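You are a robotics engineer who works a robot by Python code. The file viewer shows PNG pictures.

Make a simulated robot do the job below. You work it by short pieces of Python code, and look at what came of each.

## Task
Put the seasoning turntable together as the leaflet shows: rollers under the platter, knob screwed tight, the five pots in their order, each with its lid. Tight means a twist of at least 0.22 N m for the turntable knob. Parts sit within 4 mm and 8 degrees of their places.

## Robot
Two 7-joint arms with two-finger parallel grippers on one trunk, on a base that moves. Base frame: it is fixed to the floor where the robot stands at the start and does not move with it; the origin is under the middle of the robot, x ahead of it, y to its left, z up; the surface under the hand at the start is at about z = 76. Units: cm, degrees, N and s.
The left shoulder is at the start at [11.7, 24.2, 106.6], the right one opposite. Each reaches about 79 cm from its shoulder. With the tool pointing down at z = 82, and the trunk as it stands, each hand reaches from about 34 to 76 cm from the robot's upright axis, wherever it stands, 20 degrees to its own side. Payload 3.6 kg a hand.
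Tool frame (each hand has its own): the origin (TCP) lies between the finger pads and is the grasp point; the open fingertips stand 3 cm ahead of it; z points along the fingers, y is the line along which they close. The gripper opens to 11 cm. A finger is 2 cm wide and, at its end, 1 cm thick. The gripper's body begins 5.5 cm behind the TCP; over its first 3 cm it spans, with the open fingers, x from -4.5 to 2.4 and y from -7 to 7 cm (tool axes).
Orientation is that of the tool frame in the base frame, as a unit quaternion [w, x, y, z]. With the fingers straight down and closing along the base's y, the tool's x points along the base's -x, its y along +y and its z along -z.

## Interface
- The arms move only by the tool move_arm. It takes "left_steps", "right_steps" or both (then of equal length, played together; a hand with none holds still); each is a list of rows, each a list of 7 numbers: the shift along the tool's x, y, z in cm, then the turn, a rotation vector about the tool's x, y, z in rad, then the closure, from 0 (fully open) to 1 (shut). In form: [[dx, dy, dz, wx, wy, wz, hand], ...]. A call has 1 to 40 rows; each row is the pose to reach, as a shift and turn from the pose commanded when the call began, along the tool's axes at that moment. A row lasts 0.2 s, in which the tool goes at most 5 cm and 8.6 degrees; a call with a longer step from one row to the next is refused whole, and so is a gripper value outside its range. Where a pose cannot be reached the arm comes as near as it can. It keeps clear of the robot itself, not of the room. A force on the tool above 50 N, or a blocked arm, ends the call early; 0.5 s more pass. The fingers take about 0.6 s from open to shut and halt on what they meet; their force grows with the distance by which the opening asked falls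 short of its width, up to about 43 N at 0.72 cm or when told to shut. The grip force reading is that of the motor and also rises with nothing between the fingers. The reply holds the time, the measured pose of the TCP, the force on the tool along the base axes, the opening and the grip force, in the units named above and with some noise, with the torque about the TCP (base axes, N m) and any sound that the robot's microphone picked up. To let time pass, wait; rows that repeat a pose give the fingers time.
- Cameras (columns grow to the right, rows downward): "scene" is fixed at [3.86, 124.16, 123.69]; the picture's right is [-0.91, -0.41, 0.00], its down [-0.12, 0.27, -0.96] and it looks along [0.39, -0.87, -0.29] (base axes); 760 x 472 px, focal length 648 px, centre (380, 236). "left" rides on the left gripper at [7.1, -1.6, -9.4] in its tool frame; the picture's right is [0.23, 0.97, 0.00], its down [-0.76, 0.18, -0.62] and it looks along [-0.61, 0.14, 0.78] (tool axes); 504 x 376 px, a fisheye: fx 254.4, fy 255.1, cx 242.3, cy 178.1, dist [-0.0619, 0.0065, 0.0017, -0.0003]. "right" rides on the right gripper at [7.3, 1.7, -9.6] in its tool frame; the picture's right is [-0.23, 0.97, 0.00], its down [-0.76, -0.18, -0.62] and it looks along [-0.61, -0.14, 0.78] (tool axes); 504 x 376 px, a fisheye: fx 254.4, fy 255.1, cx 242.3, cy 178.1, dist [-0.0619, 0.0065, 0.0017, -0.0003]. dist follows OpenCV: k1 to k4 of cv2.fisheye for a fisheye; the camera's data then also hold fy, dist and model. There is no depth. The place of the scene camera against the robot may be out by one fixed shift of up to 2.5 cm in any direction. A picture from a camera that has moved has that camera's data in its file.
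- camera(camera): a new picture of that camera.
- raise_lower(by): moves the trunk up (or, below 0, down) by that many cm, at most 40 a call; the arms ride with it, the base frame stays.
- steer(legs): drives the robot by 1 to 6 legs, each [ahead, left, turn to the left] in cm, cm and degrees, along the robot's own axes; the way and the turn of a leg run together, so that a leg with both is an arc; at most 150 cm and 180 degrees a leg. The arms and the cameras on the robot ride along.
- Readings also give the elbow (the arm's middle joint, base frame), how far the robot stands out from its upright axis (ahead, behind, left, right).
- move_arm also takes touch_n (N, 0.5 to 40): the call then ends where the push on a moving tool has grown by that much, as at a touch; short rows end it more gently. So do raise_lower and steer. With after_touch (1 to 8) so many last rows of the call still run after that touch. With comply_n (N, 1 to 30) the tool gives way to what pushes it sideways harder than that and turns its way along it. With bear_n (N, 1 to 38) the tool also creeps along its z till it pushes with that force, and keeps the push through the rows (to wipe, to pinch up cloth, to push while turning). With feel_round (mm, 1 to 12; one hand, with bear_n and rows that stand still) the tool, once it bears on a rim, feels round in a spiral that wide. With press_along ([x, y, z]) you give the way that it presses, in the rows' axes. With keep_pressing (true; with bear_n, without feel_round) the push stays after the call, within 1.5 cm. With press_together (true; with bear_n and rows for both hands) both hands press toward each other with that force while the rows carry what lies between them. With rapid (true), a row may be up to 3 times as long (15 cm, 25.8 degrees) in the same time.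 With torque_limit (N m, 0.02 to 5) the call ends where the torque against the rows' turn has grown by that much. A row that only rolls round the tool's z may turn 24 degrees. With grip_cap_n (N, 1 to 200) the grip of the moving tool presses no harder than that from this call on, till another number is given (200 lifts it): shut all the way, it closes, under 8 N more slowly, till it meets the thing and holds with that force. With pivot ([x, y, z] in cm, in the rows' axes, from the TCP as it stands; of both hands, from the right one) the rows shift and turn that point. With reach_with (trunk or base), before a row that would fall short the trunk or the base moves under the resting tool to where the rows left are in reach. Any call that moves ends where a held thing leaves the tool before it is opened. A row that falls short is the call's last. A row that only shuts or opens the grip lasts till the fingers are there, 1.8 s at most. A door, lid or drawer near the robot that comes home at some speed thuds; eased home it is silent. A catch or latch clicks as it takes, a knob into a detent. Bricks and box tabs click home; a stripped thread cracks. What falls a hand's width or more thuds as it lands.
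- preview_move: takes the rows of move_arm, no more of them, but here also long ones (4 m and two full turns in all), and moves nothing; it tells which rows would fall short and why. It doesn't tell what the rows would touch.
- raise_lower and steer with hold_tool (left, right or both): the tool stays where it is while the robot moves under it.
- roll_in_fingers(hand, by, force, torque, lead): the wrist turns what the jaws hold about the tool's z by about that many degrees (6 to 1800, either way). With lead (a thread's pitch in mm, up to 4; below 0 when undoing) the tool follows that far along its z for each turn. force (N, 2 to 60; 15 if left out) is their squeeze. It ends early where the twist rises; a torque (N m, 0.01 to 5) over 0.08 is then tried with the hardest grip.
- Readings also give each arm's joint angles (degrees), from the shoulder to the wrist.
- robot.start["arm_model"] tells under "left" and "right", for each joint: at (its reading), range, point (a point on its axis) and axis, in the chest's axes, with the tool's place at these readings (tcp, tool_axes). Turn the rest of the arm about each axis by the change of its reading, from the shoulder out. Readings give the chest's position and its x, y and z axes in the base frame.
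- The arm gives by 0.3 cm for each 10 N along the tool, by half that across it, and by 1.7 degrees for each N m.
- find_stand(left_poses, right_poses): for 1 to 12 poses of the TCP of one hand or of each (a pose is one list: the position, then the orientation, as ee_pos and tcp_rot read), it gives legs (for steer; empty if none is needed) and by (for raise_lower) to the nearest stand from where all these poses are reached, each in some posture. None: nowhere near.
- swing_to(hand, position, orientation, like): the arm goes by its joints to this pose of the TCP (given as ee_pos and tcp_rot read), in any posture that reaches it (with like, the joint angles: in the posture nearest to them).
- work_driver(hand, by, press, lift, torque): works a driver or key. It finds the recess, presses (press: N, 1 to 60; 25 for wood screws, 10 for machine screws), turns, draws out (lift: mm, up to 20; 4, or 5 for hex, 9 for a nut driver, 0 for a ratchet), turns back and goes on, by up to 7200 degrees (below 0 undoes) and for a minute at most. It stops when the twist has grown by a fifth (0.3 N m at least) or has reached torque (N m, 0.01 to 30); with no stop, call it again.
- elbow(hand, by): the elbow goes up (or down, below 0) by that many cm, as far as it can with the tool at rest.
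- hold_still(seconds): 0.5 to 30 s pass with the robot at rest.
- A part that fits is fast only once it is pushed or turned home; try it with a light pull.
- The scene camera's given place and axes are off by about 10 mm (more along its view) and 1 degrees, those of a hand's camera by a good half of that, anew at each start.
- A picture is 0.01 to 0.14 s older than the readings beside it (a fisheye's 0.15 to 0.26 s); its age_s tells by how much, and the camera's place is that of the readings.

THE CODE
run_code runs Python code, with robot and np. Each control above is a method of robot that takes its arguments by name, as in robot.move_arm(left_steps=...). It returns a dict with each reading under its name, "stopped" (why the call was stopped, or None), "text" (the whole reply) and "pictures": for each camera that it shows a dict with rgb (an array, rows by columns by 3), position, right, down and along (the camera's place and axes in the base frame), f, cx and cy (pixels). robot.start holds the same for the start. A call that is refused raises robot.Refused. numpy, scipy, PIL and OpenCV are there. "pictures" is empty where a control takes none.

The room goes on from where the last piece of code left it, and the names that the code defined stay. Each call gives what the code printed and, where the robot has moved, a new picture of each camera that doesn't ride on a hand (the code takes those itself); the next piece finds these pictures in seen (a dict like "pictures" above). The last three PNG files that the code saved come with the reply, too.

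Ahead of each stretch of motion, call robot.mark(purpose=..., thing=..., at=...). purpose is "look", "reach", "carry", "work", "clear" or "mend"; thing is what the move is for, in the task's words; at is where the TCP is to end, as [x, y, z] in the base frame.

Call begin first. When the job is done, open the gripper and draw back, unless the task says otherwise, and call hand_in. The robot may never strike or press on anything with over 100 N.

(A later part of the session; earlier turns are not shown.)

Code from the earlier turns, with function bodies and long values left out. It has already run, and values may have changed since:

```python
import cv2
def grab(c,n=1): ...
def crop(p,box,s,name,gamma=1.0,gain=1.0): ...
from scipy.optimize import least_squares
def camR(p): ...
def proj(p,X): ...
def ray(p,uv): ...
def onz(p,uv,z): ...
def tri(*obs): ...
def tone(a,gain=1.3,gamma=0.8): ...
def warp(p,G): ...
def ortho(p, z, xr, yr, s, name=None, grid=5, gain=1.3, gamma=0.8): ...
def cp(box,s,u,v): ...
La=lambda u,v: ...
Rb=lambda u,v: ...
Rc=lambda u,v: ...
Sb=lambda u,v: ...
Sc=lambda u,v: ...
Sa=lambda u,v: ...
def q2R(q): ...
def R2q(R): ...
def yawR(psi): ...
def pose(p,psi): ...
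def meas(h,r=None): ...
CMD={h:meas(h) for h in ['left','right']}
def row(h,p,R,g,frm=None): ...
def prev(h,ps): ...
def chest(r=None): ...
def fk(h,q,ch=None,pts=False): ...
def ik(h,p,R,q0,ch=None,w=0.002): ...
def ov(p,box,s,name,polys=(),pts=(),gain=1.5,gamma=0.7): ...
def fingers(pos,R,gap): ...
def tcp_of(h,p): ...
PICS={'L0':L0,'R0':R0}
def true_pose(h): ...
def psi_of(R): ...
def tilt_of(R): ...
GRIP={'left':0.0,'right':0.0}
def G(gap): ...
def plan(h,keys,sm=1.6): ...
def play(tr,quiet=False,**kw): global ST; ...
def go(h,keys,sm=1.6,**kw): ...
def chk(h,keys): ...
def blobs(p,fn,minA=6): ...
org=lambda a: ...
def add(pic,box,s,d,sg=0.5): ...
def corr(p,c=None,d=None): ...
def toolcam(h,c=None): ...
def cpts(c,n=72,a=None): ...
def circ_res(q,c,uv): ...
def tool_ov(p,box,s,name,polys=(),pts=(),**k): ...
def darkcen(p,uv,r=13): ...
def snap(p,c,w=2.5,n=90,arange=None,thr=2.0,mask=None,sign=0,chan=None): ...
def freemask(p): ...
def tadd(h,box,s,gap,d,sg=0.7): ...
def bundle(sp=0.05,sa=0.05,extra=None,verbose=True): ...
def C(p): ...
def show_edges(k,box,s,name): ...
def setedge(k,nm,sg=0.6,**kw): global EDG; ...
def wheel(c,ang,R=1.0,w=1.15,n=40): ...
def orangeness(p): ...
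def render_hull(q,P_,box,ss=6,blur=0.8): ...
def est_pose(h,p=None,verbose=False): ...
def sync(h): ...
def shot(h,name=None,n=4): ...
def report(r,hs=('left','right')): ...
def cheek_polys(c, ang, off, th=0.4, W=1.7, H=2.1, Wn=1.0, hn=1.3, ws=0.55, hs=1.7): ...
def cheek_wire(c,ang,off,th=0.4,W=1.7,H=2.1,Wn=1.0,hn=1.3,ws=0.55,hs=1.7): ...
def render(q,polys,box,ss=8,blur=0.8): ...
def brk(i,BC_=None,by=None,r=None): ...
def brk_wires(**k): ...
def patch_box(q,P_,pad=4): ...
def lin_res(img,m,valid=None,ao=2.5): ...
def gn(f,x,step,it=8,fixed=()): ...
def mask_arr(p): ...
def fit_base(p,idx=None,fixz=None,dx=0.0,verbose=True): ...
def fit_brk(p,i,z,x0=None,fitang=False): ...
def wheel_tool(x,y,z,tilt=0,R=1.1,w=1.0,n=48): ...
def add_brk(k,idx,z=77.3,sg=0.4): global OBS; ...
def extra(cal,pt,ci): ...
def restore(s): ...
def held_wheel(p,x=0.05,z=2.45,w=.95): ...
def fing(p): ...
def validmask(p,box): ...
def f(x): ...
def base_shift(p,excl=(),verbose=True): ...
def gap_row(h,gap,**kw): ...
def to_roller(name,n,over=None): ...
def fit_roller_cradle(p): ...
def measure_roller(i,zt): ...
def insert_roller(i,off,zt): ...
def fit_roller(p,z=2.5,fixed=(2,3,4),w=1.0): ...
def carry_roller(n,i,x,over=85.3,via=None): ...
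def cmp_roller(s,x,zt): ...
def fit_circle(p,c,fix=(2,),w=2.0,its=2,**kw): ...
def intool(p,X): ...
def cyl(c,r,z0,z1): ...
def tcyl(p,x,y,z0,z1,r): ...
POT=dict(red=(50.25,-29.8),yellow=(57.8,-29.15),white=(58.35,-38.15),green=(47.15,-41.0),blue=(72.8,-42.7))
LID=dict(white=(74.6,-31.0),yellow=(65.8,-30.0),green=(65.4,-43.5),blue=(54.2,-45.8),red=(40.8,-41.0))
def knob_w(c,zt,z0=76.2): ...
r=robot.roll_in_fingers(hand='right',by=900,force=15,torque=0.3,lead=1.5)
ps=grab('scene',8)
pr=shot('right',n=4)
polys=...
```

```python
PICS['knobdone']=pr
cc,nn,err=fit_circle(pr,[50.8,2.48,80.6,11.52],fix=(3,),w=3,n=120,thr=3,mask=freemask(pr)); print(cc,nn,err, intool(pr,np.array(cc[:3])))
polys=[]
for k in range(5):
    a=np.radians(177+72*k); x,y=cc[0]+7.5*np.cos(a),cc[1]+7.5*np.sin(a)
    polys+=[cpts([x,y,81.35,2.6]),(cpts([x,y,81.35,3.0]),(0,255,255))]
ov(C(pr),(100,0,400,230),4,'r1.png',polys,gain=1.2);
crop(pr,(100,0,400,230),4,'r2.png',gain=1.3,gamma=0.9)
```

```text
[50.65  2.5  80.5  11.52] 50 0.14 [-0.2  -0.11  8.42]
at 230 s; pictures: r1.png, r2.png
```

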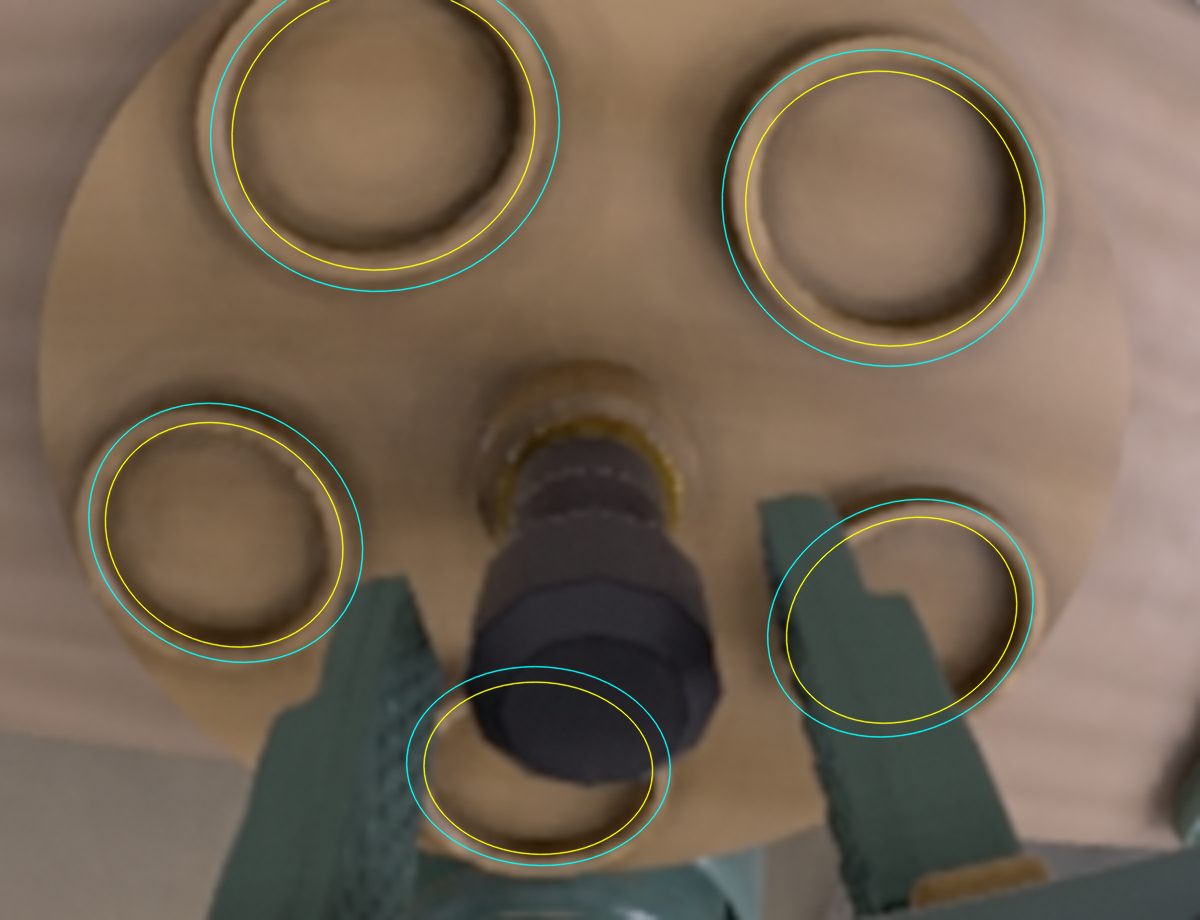

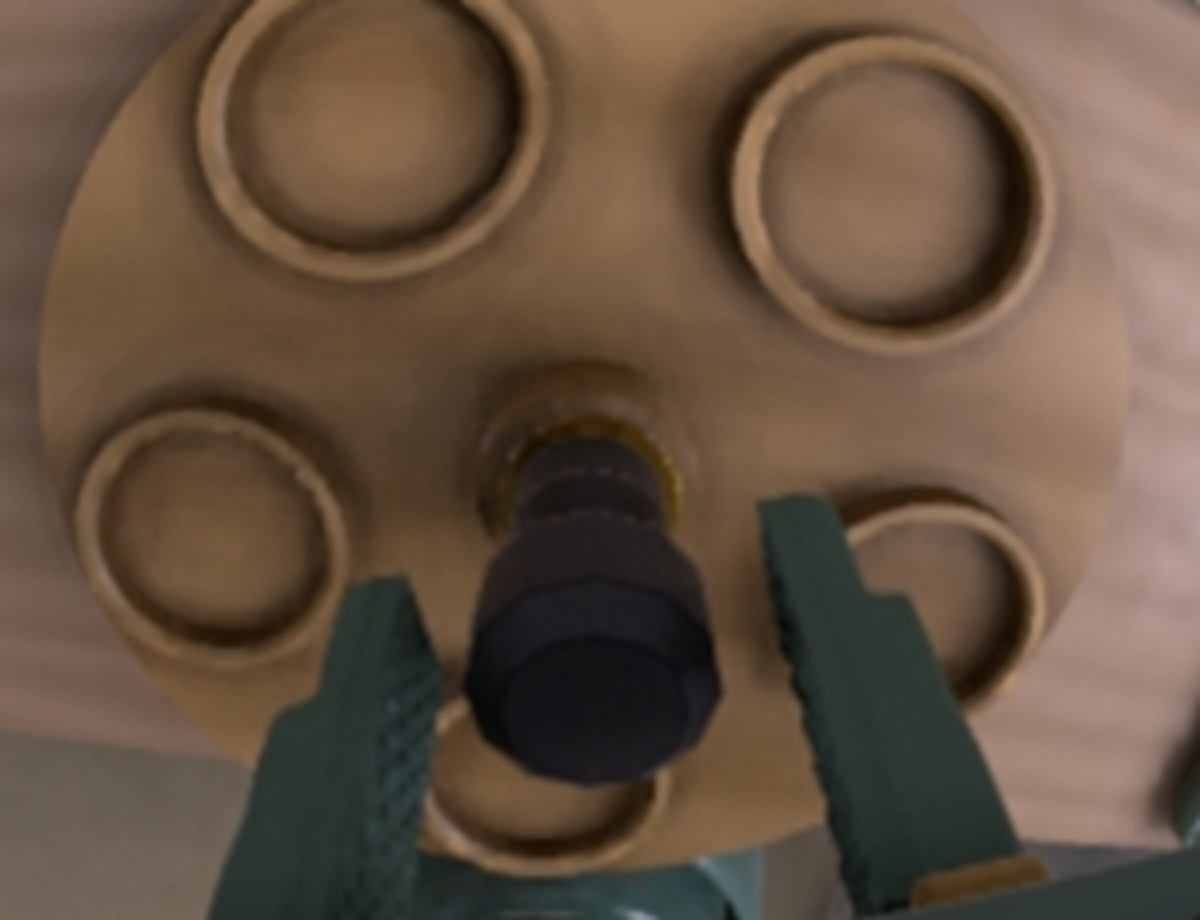

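```python
def pk_circ(m,k,r): 
    a=np.radians(m['th']+72*k); return [m['x']+m['rho']*np.cos(a),m['y']+m['rho']*np.sin(a),m['z']+m['h'],r]
def fit_platter(p,m,free=('x','y','z','th'),ks=range(5),mask=None,its=3,w=2.0,thr=3,edge=True,verbose=False):
    m=dict(m); q=C(p); mask=mask or freemask(p)
    for it in range(its):
        ww=w if it==0 else 1.3; obs=[]
        for k in ks:
            for key,sg in (('ri',1),('ro',-1)):
                uv=snap(p,pk_circ(m,k,m[key]),w=ww,n=48,thr=thr,mask=mask,sign=sg)
                if len(uv)>3: obs.append((k,key,uv))
        if edge:
            uv=snap(p,[m['x'],m['y'],m['z'],11.52],w=max(ww,1.6),n=120,thr=3,mask=mask)
            if len(uv)>3: obs.append((-1,None,uv))
        def f(x):
            mm=dict(m); mm.update(zip(free,x))
            return np.concatenate([circ_res(q,np.array(pk_circ(mm,k,mm[key]) if k>=0 else [mm['x'],mm['y'],mm['z'],11.52]),uv) for k,key,uv in obs])
        s=least_squares(f,[m[k] for k in free],loss='soft_l1',f_scale=.3); m.update(zip(free,map(float,s.x)))
    if verbose: print([(k,key,len(uv)) for k,key,uv in obs])
    return m,len(s.fun),round(float(np.median(np.abs(s.fun))),2)
PM=dict(x=50.65,y=2.5,z=80.5,th=177,rho=7.8,h=0.75,ri=2.55,ro=2.97)
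m,nn,err=fit_platter(pr,PM,free=('x','y','z','th','rho','h','ri','ro'),verbose=True); print({k:round(v,2) for k,v in m.items()},nn,err)
def pk_polys(m,ks=range(5)): return [x for k in ks for x in (cpts(pk_circ(m,k,m['ri'])),(cpts(pk_circ(m,k,m['ro'])),(0,255,255)))]+[cpts([m['x'],m['y'],m['z'],11.52])]
ov(C(pr),(100,0,400,230),4,'r1.png',pk_polys(m),gain=1.2);
pl=shot('left',n=8)
ov(C(pl),(0,30,160,200),6,'l1.png',pk_polys(m),gain=1.2);
ov(C(ps),(340,225,470,290),8,'s1.png',pk_polys(m),gain=1.5);
```

```text
[(0, 'ri', 13), (0, 'ro', 18), (1, 'ri', 7), (1, 'ro', 16), (2, 'ri', 44), (2, 'ro', 47), (3, 'ri', 35), (3, 'ro', 35), (4, 'ri', 42), (4, 'ro', 36), (-1, None, 50)]
{'x': 50.65, 'y': 2.5, 'z': 80.5, 'th': 177.44, 'rho': 7.82, 'h': 0.82, 'ri': 2.56, 'ro': 3.02} 343 0.26
at 230 s; pictures: r1.png, l1.png, s1.png
```

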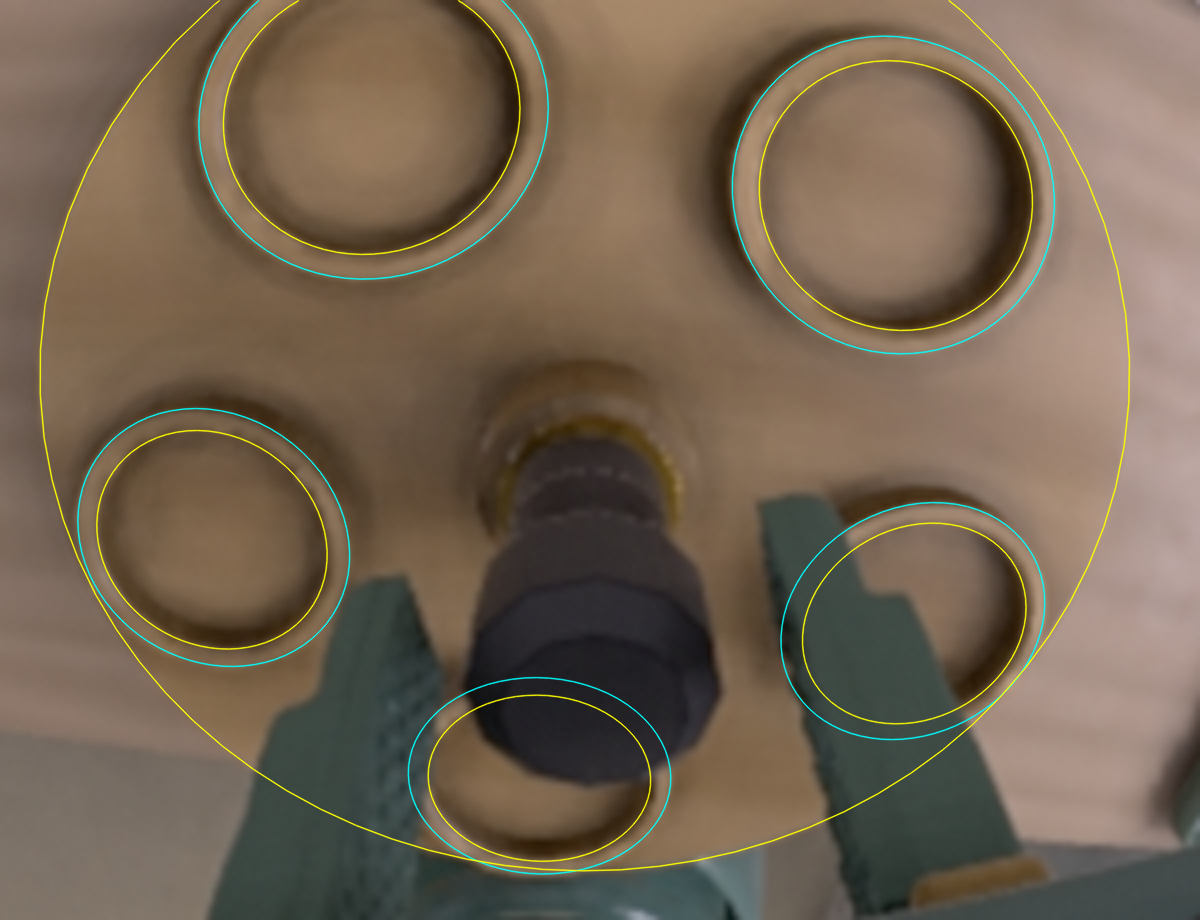

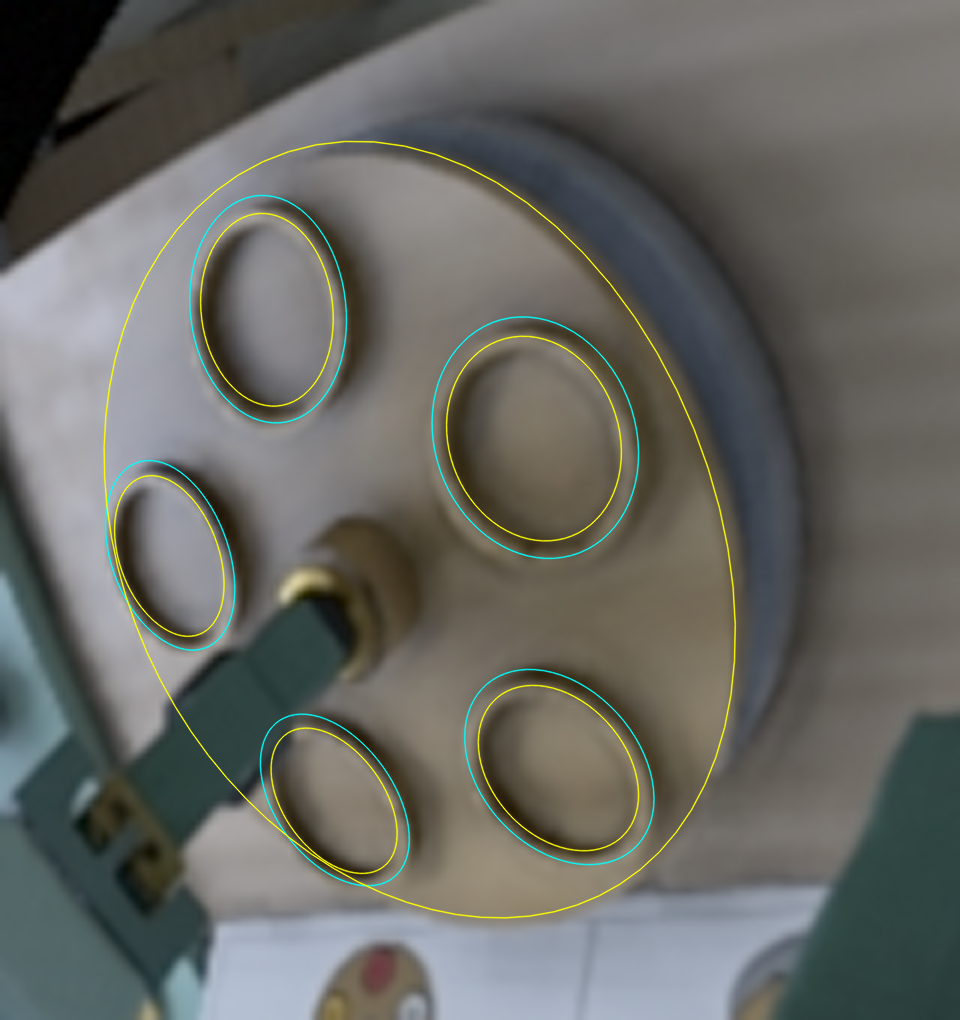

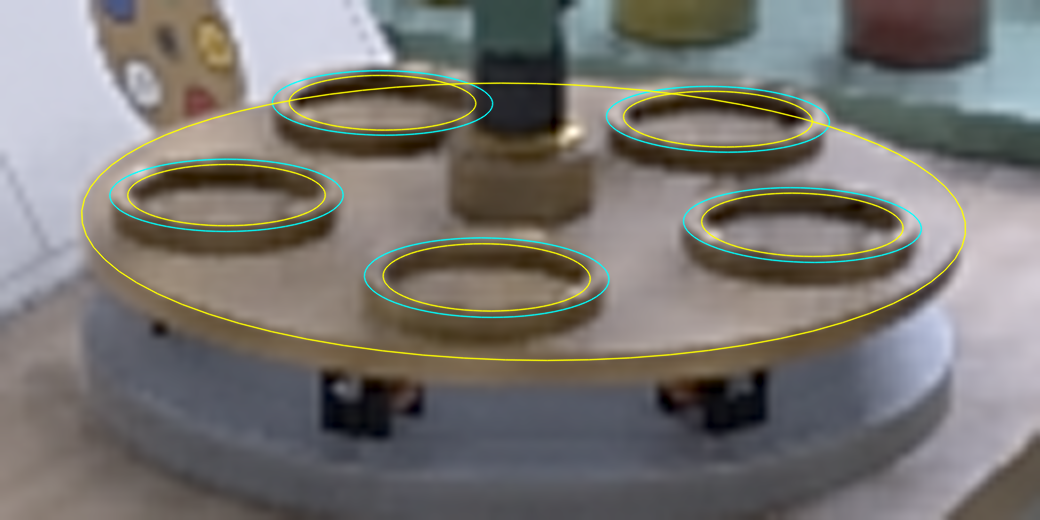

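```python
PM.update(x=50.76,y=2.48,z=80.6,th=177.4,rho=7.8,h=0.8,ri=2.57,ro=3.01)
PK=dict(red=0,yellow=1,green=2,blue=3,white=4)
GRIP['right']=G(5.02)
a0=CMD['right'][0].copy()
wx,wy=POT['white']
keys=[dict(p=a0+[0,0,4.6],v=12),dict(p=[52.5,-8,94.5],psi=-145,gap=6,v=24),dict(p=[wx-0.3,wy+2,89.5],psi=-94,gap=7.0,v=24,w=42),dict(p=[wx,wy,85.8],psi=-90,gap=7.0,v=12)]
print(chk('right',keys))
robot.mark(purpose='reach',thing='white pot',at=[wx,wy,81.0])
r=go('right',keys)
pr=shot('right','white_hover')
cc,nn,err=fit_circle(pr,[wx,wy,81,2.45],w=3,n=60,thr=4,mask=freemask(pr)); print(cc,nn,err,intool(pr,np.array(cc[:3])))
ov(C(pr),(0,0,504,376),2,'r1.png',[cpts(cc),cpts([cc[0],cc[1],76.2,cc[3]])],gain=1.2);
crop(pr,(180,60,320,200),6,'r2.png',gain=1.3,gamma=0.9)
```

```text
(14, 'every row is in reach')
t 233.0 stopped: None
 cam [ 58.21 -38.15  86.  ] [0.25 0.12] -89.96  ee [ 58.34 -38.06  85.78] [0.16 0.16] -90.00  fk [ 58.36 -38.07  85.87] [0.16 0.16] -89.88
right pos [ 58.29 -38.1   85.89] psi -90.0 tilt [0.19 0.15] err [-0.06  0.05  0.09] F [-0.5, 0.2, 0.0] M [0.0, -0.04, 0.0] gap 6.91 gF 0.0 q [134.6, 58.7, -116.6, 90.8, -109.1, 101.7, -93.1]
[ 58.37 -38.12  81.     2.34] 41 0.48 [-0.04  0.06  4.89]
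at 233 s; pictures: scene, r1.png, r2.png
```

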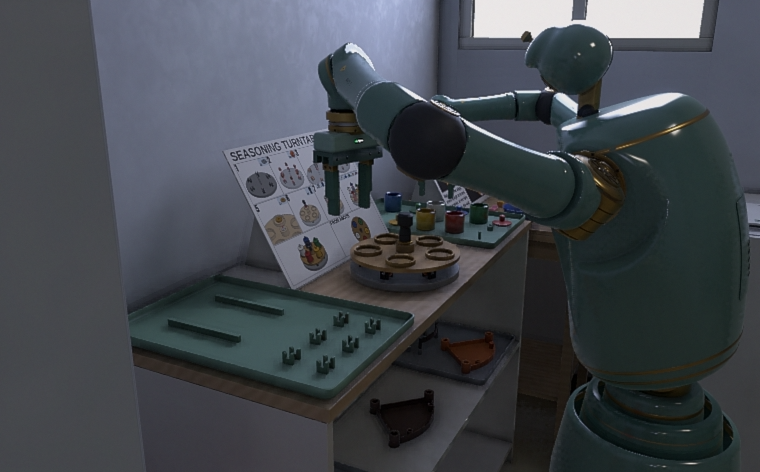

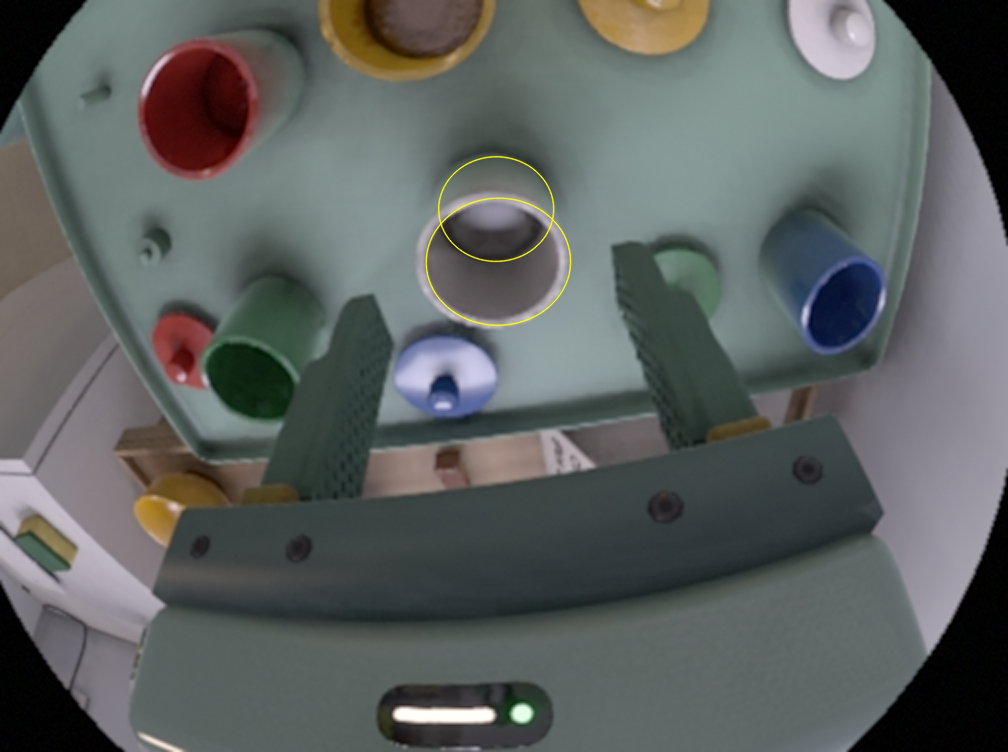

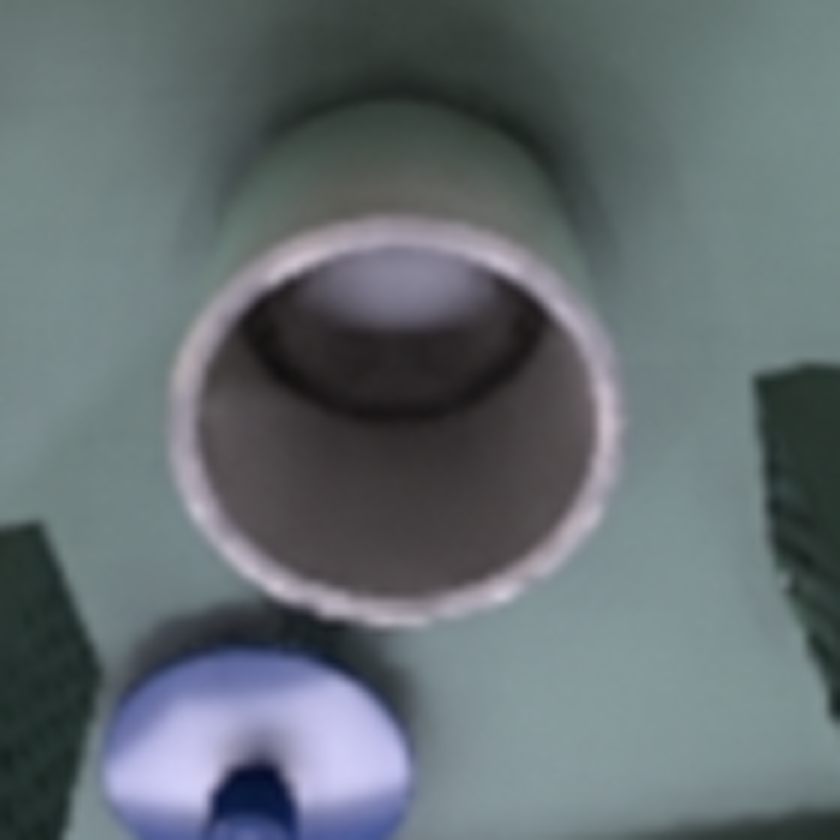

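```python
def fit_ring(p,c,ri,ro,z=None,free=('x','y'),w=2.5,thr=4,mask=None,its=3,use=('ri','ro'),chan=None):
    m=dict(x=c[0],y=c[1],z=c[2],ri=ri,ro=ro); q=C(p); mask=mask or freemask(p)
    for it in range(its):
        obs=[]
        for key,sg in (('ri',1),('ro',-1)):
            if key not in use: continue
            kw=dict(sign=sg) if chan is None else dict(chan=sg*np.array(chan,float))
            uv=snap(p,[m['x'],m['y'],m['z'],m[key]],w=w if it==0 else 1.3,n=60,thr=thr,mask=mask,**kw)
            if len(uv)>3: obs.append((key,uv))
        def f(x):
            mm=dict(m); mm.update(zip(free,x))
            return np.concatenate([circ_res(q,np.array([mm['x'],mm['y'],mm['z'],mm[key]]),uv) for key,uv in obs])
        s=least_squares(f,[m[k] for k in free],loss='soft_l1',f_scale=.3); m.update(zip(free,map(float,s.x)))
    return m,len(s.fun),round(float(np.median(np.abs(s.fun))),2)
rd=lambda m:{k:round(v,2) for k,v in m.items()}
m,nn,err=fit_ring(pr,[58.25,-38.1,81.0],2.15,2.45,free=('x','y','ri','ro'),w=3); print(rd(m),nn,err,intool(pr,np.array([m['x'],m['y'],m['z']])))
polys=[cpts([m['x'],m['y'],m['z'],m['ri']]),cpts([m['x'],m['y'],m['z'],m['ro']]),(cpts([m['x'],m['y'],76.2,m['ro']]),(255,0,255))]
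ov(C(pr),(180,60,320,200),6,'r2.png',polys,gain=1.2);
polys=[]
for k,v in POT.items(): polys+=[cpts([v[0],v[1],81,2.45]),(cpts([v[0],v[1],76.2,2.45]),(255,0,255))]
for k,v in LID.items(): polys+=[(cpts([v[0],v[1],76.9,2.5]),(0,255,255)),(cpts([v[0],v[1],78.6,.6]),(0,255,255))]
ov(C(pr),(40,0,470,240),3,'r1.png',polys,gain=1.2);
```

```text
{'x': 58.18, 'y': -38.04, 'z': 81.0, 'ri': 2.16, 'ro': 2.49} 115 0.1 [ 0.05 -0.13  4.88]
at 233 s; pictures: r2.png, r1.png
```

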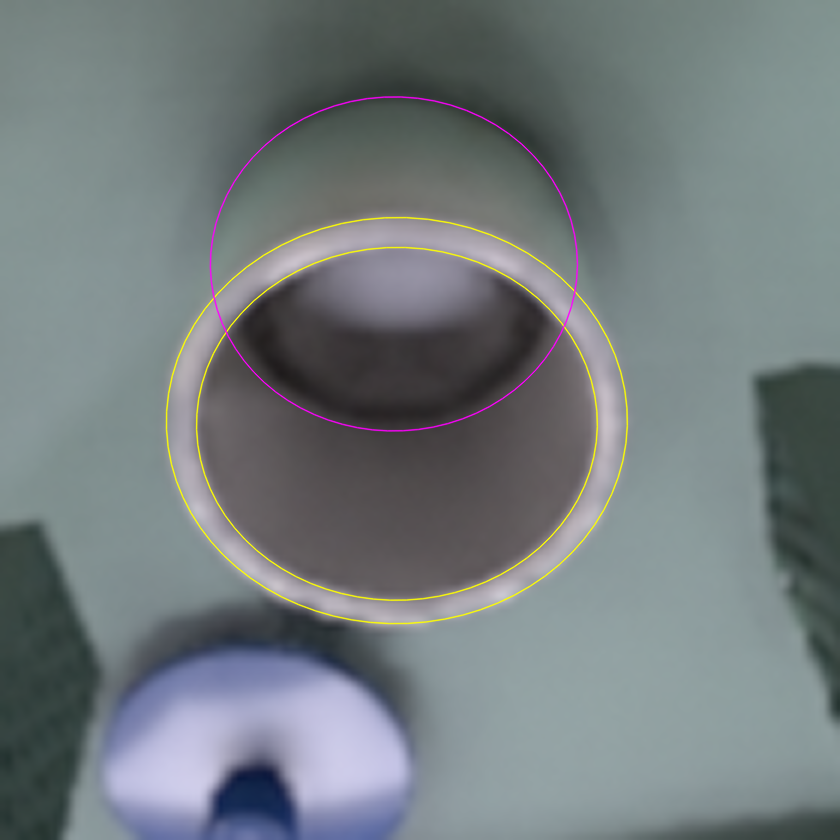

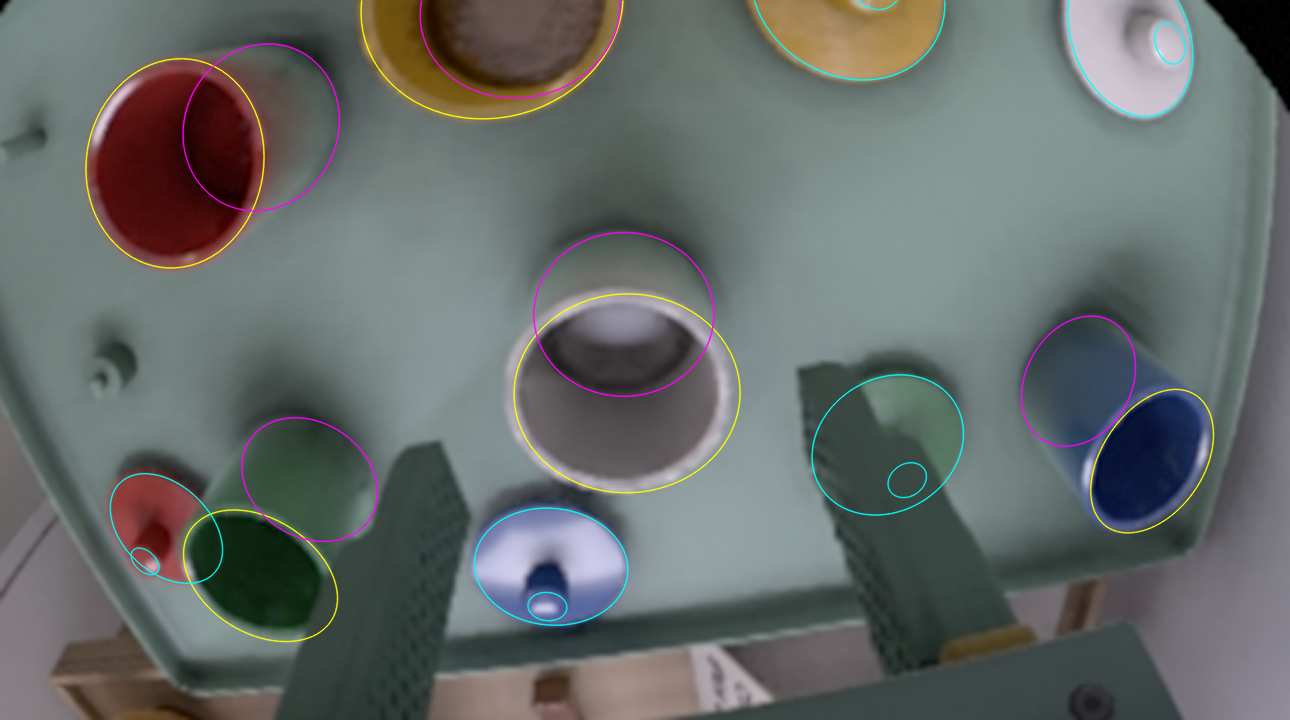

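```python
def toolshift(h,d):
    return CMD[h][0]+CMD[h][1].apply([d[0],d[1],0])
def grasp(h,t,z,gap_open,cap,v=8):
    keys=[dict(p=[t[0],t[1],CMD[h][0][2]-1.2],gap=gap_open,v=v),dict(p=[t[0],t[1],z],gap=gap_open,v=v)]
    tr=plan(h,keys); tr.append((tr[-1][0],tr[-1][1],1.0))
    return play({h:tr},grip_cap_n=cap)
t=toolshift('right',(0.05,-0.13))
robot.mark(purpose='reach',thing='white pot',at=[float(t[0]),float(t[1]),80.7])
r=grasp('right',t,80.65,6.4,20)
pr=shot('right','white_held')
m,nn,err=fit_ring(pr,[58.18,-38.04,81.0],2.16,2.49,free=('x','y','z'),w=4); print(rd(m),nn,err,intool(pr,np.array([m['x'],m['y'],m['z']])))
polys=[cpts([m['x'],m['y'],m['z'],m['ri']]),cpts([m['x'],m['y'],m['z'],m['ro']]),(cpts([m['x'],m['y'],76.2,m['ro']]),(255,0,255))]
ov(C(pr),(160,60,340,260),5,'r2.png',polys,gain=1.2);
```

```text
t 235.6 stopped: None
 cam [ 58.32 -38.11  80.65] [ 0.17 -0.39] -89.83  ee [ 58.31 -38.01  80.64] [ 0.   -0.32] -89.84  fk [ 58.36 -37.97  80.75] [ 0.09 -0.36] -89.90
right pos [ 58.33 -38.04  80.67] psi -89.8 tilt [ 0.09 -0.36] err [0.11 0.06 0.02] F [0.3, 0.6, 0.0] M [0.02, 0.0, 0.0] gap 4.95 gF 16.6 q [127.7, 58.9, -116.1, 91.6, -110.0, 94.6, -88.7]
{'x': 58.31, 'y': -38.0, 'z': 81.11, 'ri': 2.16, 'ro': 2.49} 55 0.15 [ 0.04 -0.02 -0.44]
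at 236 s; pictures: scene, r2.png
```

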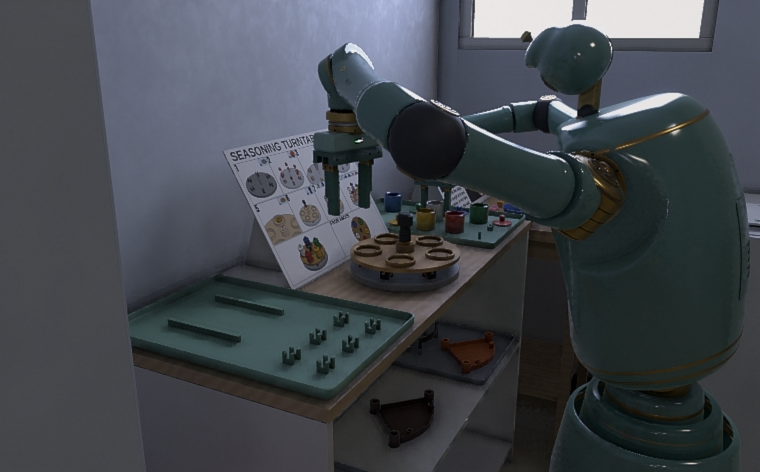

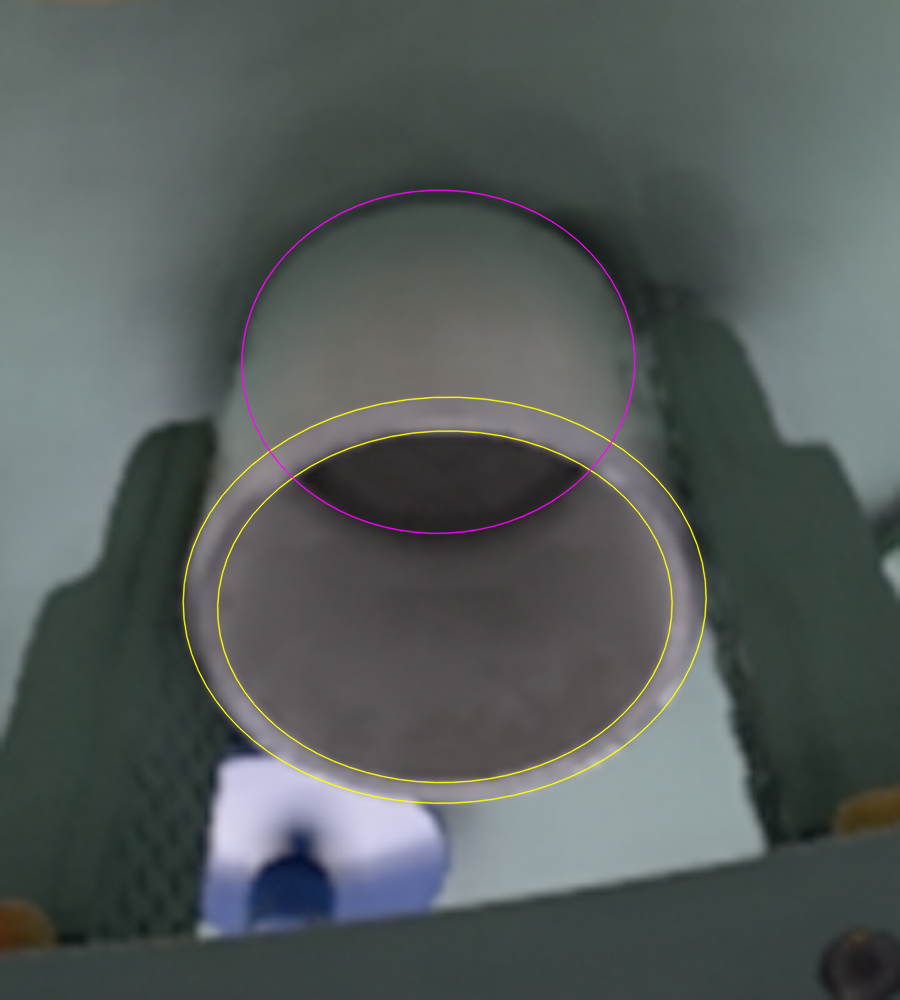

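```python
def pocket(k): return np.array(pk_circ(PM,PK[k],0)[:2])
PIT=intool(pr,np.array([m['x'],m['y'],m['z']]))
pk=pocket('white'); a0=CMD['right'][0].copy()
keys=[dict(p=a0+[0,0,6.5],v=14),dict(p=[55.0,-20,94],v=24),dict(p=[51.5,-3,95.8],v=24,psi=-85),dict(p=[pk[0]+0.2,pk[1]-1.0,95.0],v=20,psi=-80),dict(p=[pk[0],pk[1],91],v=14),dict(p=[pk[0],pk[1],87.0],v=10)]
print(chk('right',keys))
robot.mark(purpose='carry',thing='white pot',at=[float(pk[0]),float(pk[1]),85.1])
r=go('right',keys)
def hover_meas(name,pit_guess,show=True):
    pr=shot('right',name,n=6); a,R=pr['tcp']
    g=a+R.apply(pit_guess)
    m,nn,err=fit_ring(pr,g,2.16,2.49,free=('x','y','z'),w=2.5); pit=intool(pr,np.array([m['x'],m['y'],m['z']]))
    print('pot in tool',pit,nn,err)
    return pr,m,pit
pr,m,pit=hover_meas('white_over',PIT)
def potmask(p,m,others=(),H=4.85):
    q=C(p); mk=np.ones(p['rgb'].shape[:2],np.uint8); fm=freemask(p)
    for (x,y,z0,z1,rr) in [(m['x'],m['y'],m['z']-H,m['z'],2.55)]*(m is not None) if False else ([(m['x'],m['y'],m['z']-H,m['z'],2.55)] if m else [])+list(others):
        u=proj(q,np.r_[cpts([x,y,z0,rr]),cpts([x,y,z1,rr])]); cv2.fillConvexPoly(mk,cv2.convexHull(np.round(u).astype(np.int32)),0)
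    mk=cv2.erode(mk,np.ones((5,5),np.uint8))
    return lambda x,y: fm(x,y) and mk[int(y),int(x)]>0
KN=(50.85,2.5,80.6,88.7,1.9)
mk=potmask(pr,m,[KN])
pm,nn,err=fit_platter(pr,PM,mask=mk,verbose=True,w=2.5); print(rd(pm),nn,err)
print('pocket in tool',intool(pr,np.array(pk_circ(pm,4,0)[:3])))
ov(C(pr),(60,0,440,260),3,'r1.png',pk_polys(pm)+[(cpts([m['x'],m['y'],m['z'],2.49]),(255,0,255)),(cpts([m['x'],m['y'],m['z']-4.85,2.49]),(255,0,255))],gain=1.2);
crop(pr,(180,60,320,200),6,'r2.png',gain=1.3,gamma=0.9)
```

```text
(19, 'every row is in reach')
t 239.9 stopped: None
 cam [48.77  9.94 87.  ] [ 0.26 -0.3 ] -80.36  ee [48.68  9.94 86.95] [ 0.19 -0.31] -80.34  fk [48.75 10.15 87.07] [ 0.16 -0.13] -80.30
right pos [48.73  9.99 87.  ] psi -80.3 tilt [ 0.21 -0.27] err [ 0.04 -0.01 -0.  ] F [0.3, 0.5, -1.1] M [-0.01, 0.01, 0.0] gap 4.95 gF 16.9 q [127.4, -5.5, -99.0, 83.2, -101.8, 98.5, -43.8]
pot in tool [ 0.05 -0.02 -0.45] 52 0.17
[(3, 'ri', 24), (3, 'ro', 15), (4, 'ri', 10), (4, 'ro', 14), (-1, None, 59)]
{'x': 50.74, 'y': 2.42, 'z': 80.54, 'th': 176.63, 'rho': 7.8, 'h': 0.8, 'ri': 2.57, 'ro': 3.01} 122 0.38
pocket in tool [0.   0.02 5.65]
at 240 s; pictures: scene, r1.png, r2.png
```

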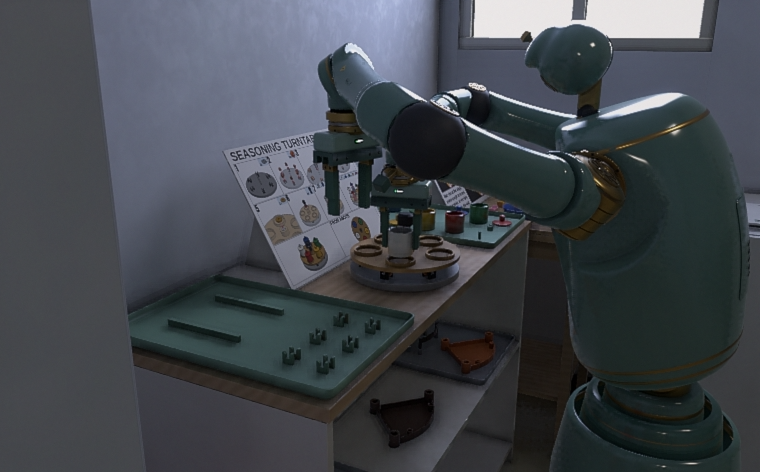

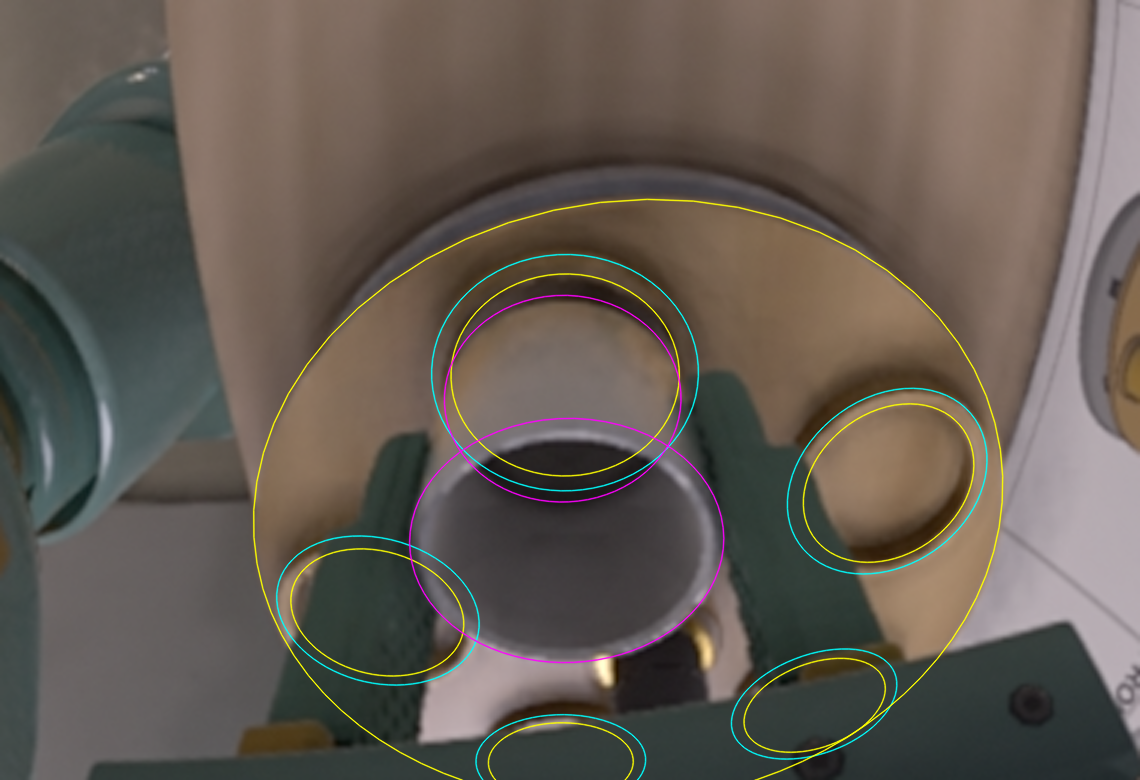

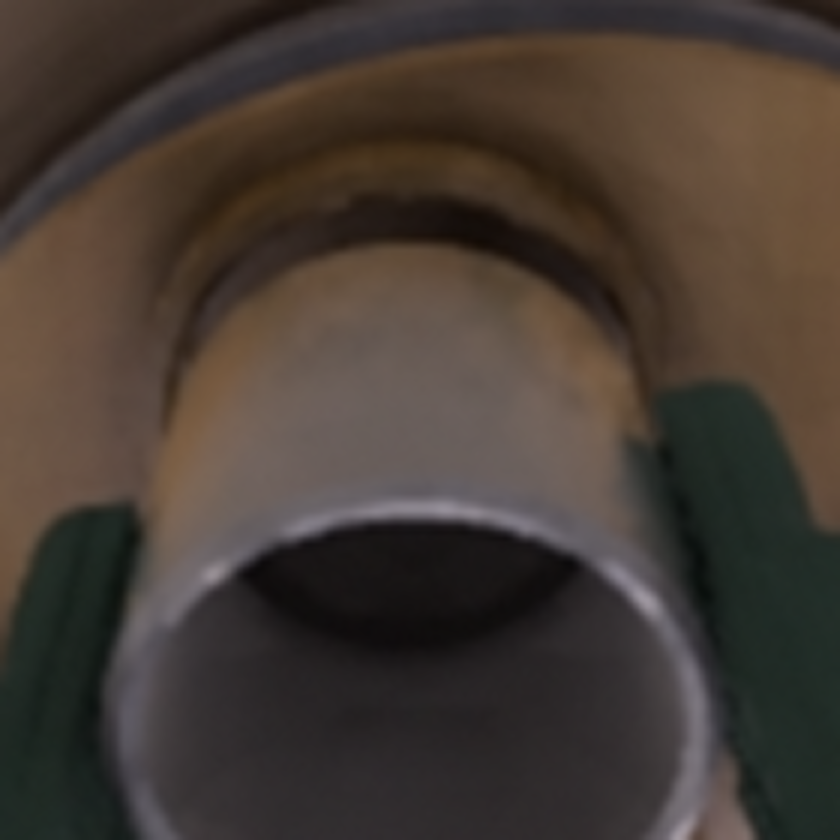

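```python
ps=grab('scene',8); ps['h']='scene'
crop(ps,(378,225,422,275),18,'s1.png',gain=2.0,gamma=0.7)
pl=shot('left',n=8)
crop(pl,(45,70,125,140),12,'l1.png',gain=1.6,gamma=0.8)
# direct fit of pocket's inner edge (front arc) and pot's bottom edge
for key,sg in (('ri',1),):
    c0=pk_circ(pm,4,2.57)
    cc,nn,err=fit_circle(pr,c0,fix=(2,3),w=1.6,n=60,thr=2,sign=1,mask=mk); print('pocket',intool(pr,cc[:3]),nn,err)
c0=[m['x'],m['y'],m['z']-4.8,2.49]
cc,nn,err=fit_circle(pr,c0,fix=(2,3),w=2,n=40,thr=2,sign=-1,arange=(100-70,100+70)); print('pot bottom',intool(pr,cc[:3]),nn,err)
cc,nn,err=fit_circle(pr,c0,fix=(2,),w=2,n=40,thr=2,sign=-1,arange=(100-70,100+70)); print('pot bottom',intool(pr,cc[:3]),cc[3],nn,err)
```

```text
pocket [-0.   -0.1   5.65] 16 0.29
pot bottom [-0.04 -0.04  4.35] 40 0.08
pot bottom [-0.06 -0.04  4.35] 2.499442974643569 40 0.07
at 240 s; pictures: s1.png, l1.png
```

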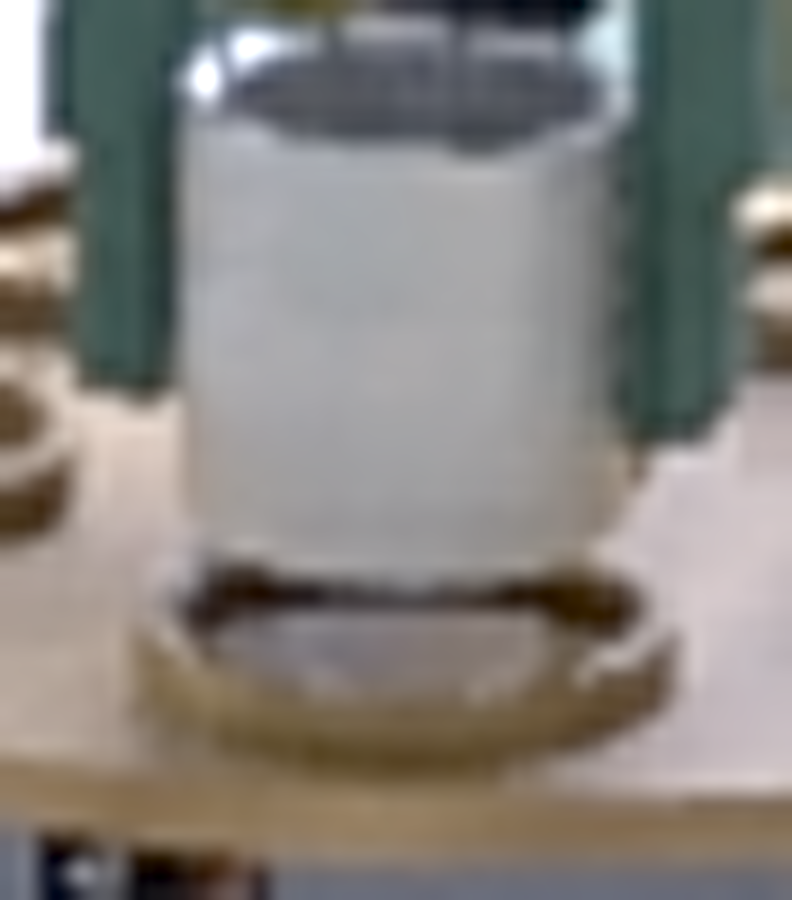

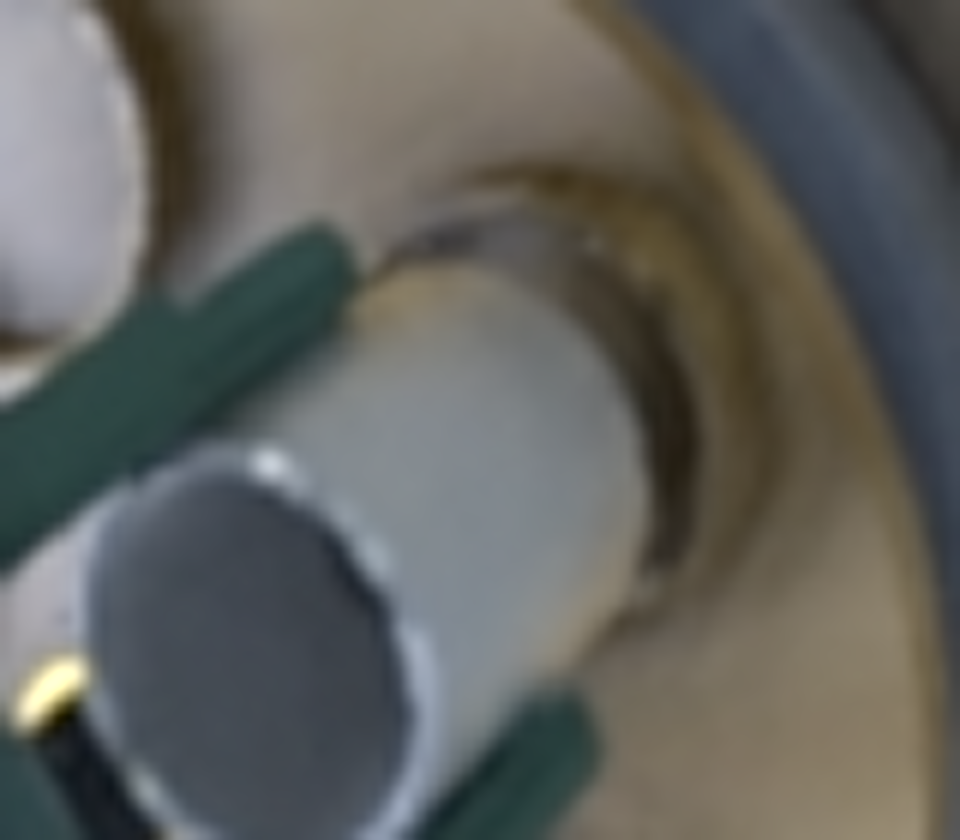

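```python
def lower(h,t,zend,v=2.0,touch=3.0,dz0=0.5):
    z=CMD[h][0][2]
    return go(h,[dict(p=[t[0],t[1],z-dz0],t=0.25),dict(p=[t[0],t[1],zend],v=v)],sm=1.0,touch_n=touch)
t=toolshift('right',(0.0,0.0))
r=lower('right',t,84.75,v=1.6)
ps=grab('scene',6); ps['h']='scene'
crop(ps,(378,225,422,275),18,'s1.png',gain=2.0,gamma=0.7)
pr=shot('right'); crop(pr,(180,60,320,200),6,'r2.png',gain=1.3,gamma=0.9)
```

```text
t 242.0 stopped: stopped in row 8 (right hand): the force on the tool changed by as much as was asked; the commanded pose now lies on the row's line, as far along as the tool got
 cam [48.69 10.01 85.13] [ 0.27 -0.29] -80.23  ee [48.71  9.96 85.12] [ 0.19 -0.31] -80.34  fk [48.73 10.07 85.13] [ 0.23 -0.21] -80.33
right pos [48.71 10.   85.12] psi -80.3 tilt [ 0.23 -0.28] err [0.02 0.   0.37] F [-0.2, 0.2, 0.3] M [0.01, 0.03, -0.01] gap 4.95 gF 17.2 q [125.4, -5.5, -100.2, 84.0, -103.0, 96.6, -42.2]
{'stopped in row 8 (right hand)': "the force on the tool changed by as much as was asked; the commanded pose now lies on the row's line, as far along as the tool got"}
at 242 s; pictures: scene, s1.png, r2.png
```

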